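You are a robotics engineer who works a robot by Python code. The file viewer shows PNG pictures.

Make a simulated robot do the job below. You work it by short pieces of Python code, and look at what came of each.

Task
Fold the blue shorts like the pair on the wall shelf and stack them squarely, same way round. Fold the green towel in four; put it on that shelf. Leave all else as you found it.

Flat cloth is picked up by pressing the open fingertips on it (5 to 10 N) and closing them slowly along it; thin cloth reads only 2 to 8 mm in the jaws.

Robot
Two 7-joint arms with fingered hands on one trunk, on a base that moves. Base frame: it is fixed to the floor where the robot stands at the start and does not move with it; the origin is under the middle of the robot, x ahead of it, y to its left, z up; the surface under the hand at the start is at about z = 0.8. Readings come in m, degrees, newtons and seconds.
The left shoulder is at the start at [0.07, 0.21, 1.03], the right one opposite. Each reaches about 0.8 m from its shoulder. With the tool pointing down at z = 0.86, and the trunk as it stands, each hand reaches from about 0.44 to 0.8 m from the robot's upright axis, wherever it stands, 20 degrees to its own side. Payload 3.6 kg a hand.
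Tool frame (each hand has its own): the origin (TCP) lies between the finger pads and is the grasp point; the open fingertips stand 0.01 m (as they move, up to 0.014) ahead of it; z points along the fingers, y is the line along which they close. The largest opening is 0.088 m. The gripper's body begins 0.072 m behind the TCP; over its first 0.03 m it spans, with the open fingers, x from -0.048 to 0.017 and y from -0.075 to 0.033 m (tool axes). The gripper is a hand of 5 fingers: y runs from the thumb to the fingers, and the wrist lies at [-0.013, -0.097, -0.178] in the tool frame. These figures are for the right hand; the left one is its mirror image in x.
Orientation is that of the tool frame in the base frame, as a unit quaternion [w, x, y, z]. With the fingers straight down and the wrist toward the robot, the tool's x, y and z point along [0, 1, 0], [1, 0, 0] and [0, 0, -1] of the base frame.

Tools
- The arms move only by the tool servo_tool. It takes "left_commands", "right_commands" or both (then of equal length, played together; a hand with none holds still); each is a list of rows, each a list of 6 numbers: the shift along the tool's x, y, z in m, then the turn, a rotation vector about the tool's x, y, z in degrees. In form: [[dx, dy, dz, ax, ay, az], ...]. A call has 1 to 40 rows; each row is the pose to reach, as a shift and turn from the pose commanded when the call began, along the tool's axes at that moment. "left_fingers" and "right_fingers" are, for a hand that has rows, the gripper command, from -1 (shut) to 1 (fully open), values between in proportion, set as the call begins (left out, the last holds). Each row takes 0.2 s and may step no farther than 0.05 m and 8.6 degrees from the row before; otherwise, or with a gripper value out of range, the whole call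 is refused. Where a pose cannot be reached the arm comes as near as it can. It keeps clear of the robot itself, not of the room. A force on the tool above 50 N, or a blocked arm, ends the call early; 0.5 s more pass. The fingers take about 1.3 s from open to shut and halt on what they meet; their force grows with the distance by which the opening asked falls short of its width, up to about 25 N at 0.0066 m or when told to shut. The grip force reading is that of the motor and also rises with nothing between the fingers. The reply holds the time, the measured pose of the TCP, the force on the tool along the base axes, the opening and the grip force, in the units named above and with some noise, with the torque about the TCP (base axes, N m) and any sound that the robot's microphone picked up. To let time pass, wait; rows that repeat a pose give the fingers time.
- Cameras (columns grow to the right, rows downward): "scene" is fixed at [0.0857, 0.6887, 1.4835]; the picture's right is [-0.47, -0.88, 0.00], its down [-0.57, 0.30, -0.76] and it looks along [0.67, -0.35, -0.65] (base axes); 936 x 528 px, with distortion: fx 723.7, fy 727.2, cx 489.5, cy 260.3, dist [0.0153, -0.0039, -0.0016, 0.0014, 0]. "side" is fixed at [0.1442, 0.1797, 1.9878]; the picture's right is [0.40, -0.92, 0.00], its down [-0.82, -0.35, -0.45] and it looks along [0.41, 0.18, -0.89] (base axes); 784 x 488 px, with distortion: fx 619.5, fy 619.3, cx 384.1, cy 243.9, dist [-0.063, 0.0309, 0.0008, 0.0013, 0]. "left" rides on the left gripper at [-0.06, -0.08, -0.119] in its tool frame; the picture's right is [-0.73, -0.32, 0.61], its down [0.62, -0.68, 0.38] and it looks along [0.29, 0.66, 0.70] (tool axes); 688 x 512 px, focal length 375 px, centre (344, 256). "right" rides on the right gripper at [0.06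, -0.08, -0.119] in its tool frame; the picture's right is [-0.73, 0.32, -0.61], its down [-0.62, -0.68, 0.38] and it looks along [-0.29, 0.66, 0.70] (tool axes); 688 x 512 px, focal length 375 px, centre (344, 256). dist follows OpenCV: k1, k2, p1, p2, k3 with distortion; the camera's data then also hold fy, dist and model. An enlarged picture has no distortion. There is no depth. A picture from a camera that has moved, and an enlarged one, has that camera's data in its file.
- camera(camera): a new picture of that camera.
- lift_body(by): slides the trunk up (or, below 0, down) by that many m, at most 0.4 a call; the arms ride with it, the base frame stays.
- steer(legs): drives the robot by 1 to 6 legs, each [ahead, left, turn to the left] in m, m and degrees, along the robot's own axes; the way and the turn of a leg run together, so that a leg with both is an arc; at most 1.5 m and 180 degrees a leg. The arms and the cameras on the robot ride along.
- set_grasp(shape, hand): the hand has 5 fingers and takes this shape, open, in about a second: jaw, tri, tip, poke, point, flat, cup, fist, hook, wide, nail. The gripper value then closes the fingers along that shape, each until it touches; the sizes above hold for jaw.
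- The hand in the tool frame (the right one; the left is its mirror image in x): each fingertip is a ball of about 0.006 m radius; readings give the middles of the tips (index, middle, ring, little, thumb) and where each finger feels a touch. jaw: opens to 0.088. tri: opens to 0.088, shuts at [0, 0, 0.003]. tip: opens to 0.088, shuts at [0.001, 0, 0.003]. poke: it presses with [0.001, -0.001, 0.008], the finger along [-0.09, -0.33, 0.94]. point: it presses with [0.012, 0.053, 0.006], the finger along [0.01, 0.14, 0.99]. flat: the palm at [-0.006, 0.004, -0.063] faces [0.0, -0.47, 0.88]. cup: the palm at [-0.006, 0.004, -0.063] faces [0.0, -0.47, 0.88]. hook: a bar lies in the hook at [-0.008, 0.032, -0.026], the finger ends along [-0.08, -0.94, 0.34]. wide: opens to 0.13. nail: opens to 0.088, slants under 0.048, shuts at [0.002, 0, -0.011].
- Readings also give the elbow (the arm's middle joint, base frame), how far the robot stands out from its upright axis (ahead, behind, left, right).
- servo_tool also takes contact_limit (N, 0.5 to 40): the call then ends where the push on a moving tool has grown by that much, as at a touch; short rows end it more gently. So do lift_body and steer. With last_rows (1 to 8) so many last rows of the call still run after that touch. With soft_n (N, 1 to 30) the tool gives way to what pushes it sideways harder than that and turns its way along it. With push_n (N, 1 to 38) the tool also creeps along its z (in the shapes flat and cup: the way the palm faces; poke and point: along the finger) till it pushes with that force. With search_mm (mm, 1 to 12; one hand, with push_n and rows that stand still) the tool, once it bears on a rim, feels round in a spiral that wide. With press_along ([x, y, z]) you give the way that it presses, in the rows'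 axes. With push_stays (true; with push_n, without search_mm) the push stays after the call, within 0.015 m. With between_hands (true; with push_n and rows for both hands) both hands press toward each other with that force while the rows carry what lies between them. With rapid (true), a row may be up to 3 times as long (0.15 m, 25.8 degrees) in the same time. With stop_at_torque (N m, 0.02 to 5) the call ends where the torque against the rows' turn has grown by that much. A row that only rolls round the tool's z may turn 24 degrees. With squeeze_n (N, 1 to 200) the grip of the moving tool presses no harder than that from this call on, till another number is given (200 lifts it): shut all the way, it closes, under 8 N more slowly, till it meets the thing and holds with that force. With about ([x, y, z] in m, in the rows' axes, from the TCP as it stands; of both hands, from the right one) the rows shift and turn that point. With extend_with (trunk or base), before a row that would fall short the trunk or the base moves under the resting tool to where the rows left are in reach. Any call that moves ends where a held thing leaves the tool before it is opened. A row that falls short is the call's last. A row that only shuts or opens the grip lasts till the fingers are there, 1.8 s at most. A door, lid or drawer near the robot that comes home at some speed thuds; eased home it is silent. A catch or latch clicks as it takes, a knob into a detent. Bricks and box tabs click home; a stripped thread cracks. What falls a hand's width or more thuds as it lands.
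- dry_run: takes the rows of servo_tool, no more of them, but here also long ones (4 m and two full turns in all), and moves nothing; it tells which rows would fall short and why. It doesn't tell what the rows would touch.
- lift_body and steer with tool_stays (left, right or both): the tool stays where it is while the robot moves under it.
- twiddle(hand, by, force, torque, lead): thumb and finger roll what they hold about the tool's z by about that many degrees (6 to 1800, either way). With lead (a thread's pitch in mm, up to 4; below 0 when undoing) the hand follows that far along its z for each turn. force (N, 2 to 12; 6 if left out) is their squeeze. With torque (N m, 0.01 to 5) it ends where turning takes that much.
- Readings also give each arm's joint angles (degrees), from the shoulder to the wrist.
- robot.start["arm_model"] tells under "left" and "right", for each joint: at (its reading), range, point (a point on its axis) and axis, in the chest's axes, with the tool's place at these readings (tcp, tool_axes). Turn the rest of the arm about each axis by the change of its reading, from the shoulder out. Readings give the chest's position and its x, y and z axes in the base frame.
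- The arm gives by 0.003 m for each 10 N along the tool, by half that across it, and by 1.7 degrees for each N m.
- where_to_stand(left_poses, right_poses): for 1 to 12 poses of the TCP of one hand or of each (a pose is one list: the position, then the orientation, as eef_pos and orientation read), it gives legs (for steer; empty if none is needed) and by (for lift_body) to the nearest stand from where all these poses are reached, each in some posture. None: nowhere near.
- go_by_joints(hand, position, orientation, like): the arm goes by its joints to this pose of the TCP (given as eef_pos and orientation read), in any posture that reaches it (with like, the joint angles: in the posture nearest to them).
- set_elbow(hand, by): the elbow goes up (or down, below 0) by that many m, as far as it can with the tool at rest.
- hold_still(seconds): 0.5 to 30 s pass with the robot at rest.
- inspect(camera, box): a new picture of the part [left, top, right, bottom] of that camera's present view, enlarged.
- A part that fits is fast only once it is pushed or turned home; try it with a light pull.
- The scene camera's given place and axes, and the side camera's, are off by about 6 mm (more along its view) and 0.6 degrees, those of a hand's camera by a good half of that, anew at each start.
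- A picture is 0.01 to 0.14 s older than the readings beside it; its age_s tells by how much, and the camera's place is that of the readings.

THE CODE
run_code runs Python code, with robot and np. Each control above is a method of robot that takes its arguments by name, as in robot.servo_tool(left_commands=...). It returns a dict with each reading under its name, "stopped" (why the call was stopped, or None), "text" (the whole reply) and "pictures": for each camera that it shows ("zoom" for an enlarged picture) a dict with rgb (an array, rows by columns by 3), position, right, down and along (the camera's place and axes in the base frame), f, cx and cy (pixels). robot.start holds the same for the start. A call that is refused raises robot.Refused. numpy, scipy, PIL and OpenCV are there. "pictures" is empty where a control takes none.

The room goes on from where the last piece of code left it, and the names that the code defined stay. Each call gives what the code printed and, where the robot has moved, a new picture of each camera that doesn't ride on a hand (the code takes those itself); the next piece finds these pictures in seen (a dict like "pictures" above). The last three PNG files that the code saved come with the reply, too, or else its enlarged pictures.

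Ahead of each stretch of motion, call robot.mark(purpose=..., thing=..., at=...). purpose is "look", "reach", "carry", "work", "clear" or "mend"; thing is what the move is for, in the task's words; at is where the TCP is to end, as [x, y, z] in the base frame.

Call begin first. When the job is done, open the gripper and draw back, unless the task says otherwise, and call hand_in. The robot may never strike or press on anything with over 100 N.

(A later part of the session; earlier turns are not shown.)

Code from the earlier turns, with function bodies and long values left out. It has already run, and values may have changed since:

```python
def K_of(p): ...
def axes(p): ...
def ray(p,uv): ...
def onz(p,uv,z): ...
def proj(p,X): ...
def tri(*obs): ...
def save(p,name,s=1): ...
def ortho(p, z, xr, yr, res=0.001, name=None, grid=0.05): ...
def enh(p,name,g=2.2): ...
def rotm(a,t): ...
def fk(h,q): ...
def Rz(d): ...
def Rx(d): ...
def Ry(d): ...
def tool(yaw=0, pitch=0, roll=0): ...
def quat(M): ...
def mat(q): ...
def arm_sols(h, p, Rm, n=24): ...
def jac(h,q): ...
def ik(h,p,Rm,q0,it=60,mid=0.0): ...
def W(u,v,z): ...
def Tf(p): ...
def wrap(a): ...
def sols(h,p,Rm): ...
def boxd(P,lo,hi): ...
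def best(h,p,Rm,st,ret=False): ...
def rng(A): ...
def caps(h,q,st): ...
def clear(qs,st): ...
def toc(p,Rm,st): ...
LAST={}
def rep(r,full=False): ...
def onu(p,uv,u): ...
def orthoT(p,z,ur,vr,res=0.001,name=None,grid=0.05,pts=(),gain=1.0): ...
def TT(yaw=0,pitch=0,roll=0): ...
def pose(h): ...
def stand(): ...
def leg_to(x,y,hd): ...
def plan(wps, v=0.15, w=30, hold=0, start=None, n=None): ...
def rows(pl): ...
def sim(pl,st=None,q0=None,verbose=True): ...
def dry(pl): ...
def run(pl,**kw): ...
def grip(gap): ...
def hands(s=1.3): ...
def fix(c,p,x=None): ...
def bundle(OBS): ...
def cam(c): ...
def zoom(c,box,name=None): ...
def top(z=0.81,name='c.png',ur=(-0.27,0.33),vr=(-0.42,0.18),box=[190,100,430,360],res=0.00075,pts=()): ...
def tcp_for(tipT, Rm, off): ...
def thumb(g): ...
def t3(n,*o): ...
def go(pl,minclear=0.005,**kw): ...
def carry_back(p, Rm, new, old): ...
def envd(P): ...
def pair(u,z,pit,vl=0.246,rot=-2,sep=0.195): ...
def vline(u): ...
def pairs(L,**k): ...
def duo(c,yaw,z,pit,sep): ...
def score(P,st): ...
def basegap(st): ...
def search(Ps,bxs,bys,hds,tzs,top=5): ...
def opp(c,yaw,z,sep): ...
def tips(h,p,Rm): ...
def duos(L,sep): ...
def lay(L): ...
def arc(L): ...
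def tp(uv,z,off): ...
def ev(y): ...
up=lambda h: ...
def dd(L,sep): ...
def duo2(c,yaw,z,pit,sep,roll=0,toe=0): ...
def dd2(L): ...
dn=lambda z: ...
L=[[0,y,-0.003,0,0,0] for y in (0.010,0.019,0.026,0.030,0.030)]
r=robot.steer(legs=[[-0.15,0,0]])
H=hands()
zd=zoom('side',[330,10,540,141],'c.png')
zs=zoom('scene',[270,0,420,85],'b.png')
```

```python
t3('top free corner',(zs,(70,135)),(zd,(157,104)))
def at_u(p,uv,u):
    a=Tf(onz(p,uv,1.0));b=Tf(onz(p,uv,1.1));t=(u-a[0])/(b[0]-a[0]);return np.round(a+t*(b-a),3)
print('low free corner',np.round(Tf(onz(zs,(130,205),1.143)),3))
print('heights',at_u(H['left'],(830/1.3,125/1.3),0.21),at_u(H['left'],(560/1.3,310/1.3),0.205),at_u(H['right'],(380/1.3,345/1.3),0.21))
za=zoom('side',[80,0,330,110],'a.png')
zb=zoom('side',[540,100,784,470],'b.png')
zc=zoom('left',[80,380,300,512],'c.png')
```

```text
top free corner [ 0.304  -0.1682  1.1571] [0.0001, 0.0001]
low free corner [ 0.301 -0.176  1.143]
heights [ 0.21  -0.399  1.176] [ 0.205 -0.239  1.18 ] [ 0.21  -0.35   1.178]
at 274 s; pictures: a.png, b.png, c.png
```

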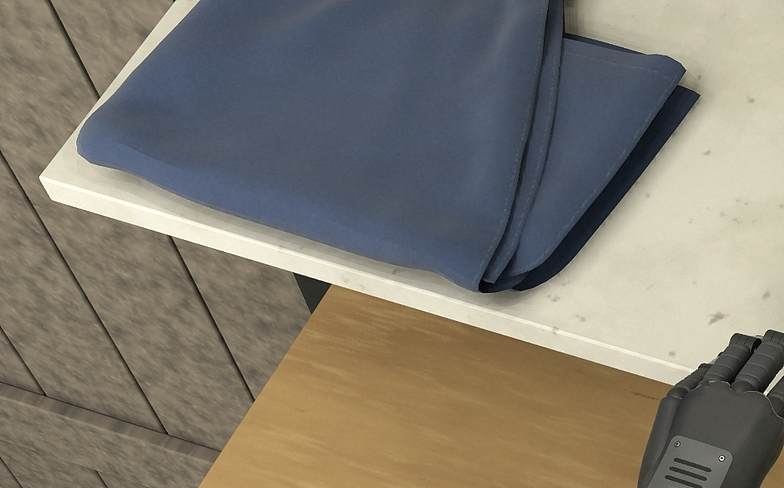

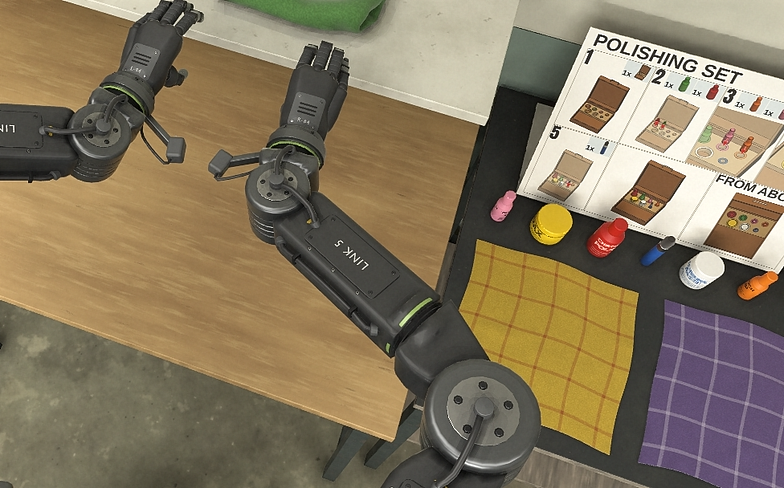

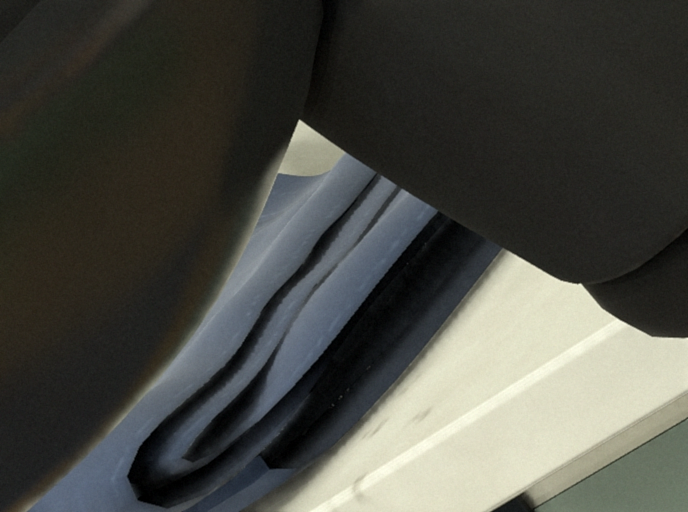

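```python
bk=W(-0.08,0,0)-W(0,0,0)
pl=plan({h:[(pose(h)[0]+bk,pose(h)[1])] for h in ('left','right')},v=0.12)
robot.mark(purpose='clear',thing='green towel',at=list(map(float,pose('right')[0]+bk)))
r=go(pl,minclear=-0.008,left_fingers=1,right_fingers=1)
zd=zoom('side',[80,0,540,200],'c.png')
```

```text
sim rows 5 err 0.0 {'left': 0.1, 'right': 0.101, 'arms': -0.002} {'left': [96, 49, -108, 117, -1, -67, 106], 'right': [86, 25, -95, 104, 0, -70, 97]}
t 275.7 stopped None base [-0.0249, 0.3361, -1.4] chest z 1.2961
  left T [-0.0198 -0.1993  1.1885] F [-1.1, -1.2, 0.1] gap 0.0871 grip 0.0 q [105, 46, -118, 118, 1, -69, 113]
  right T [-0.0197 -0.3582  1.1892] F [1.4, -2.0, -0.1] gap 0.088 grip 0.1 q [91, 26, -100, 106, 2, -71, 102]
at 276 s; pictures: scene, side, c.png
```

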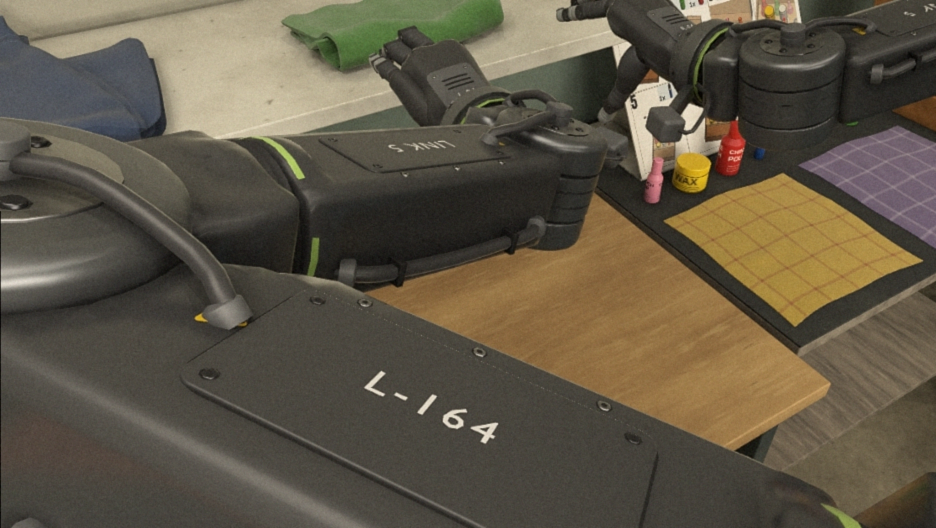

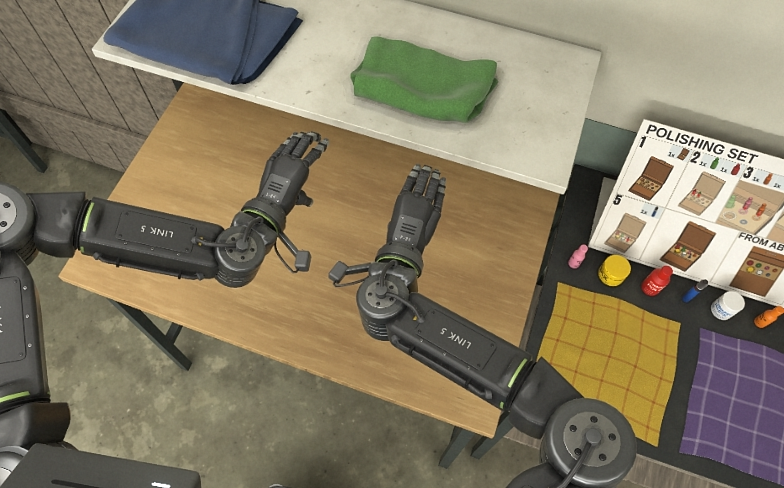

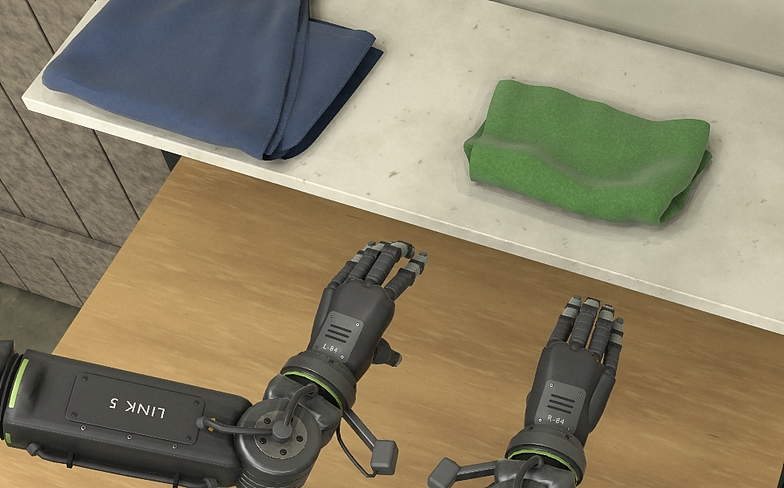

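Request:
hand_in()

```text
Handed in.
```

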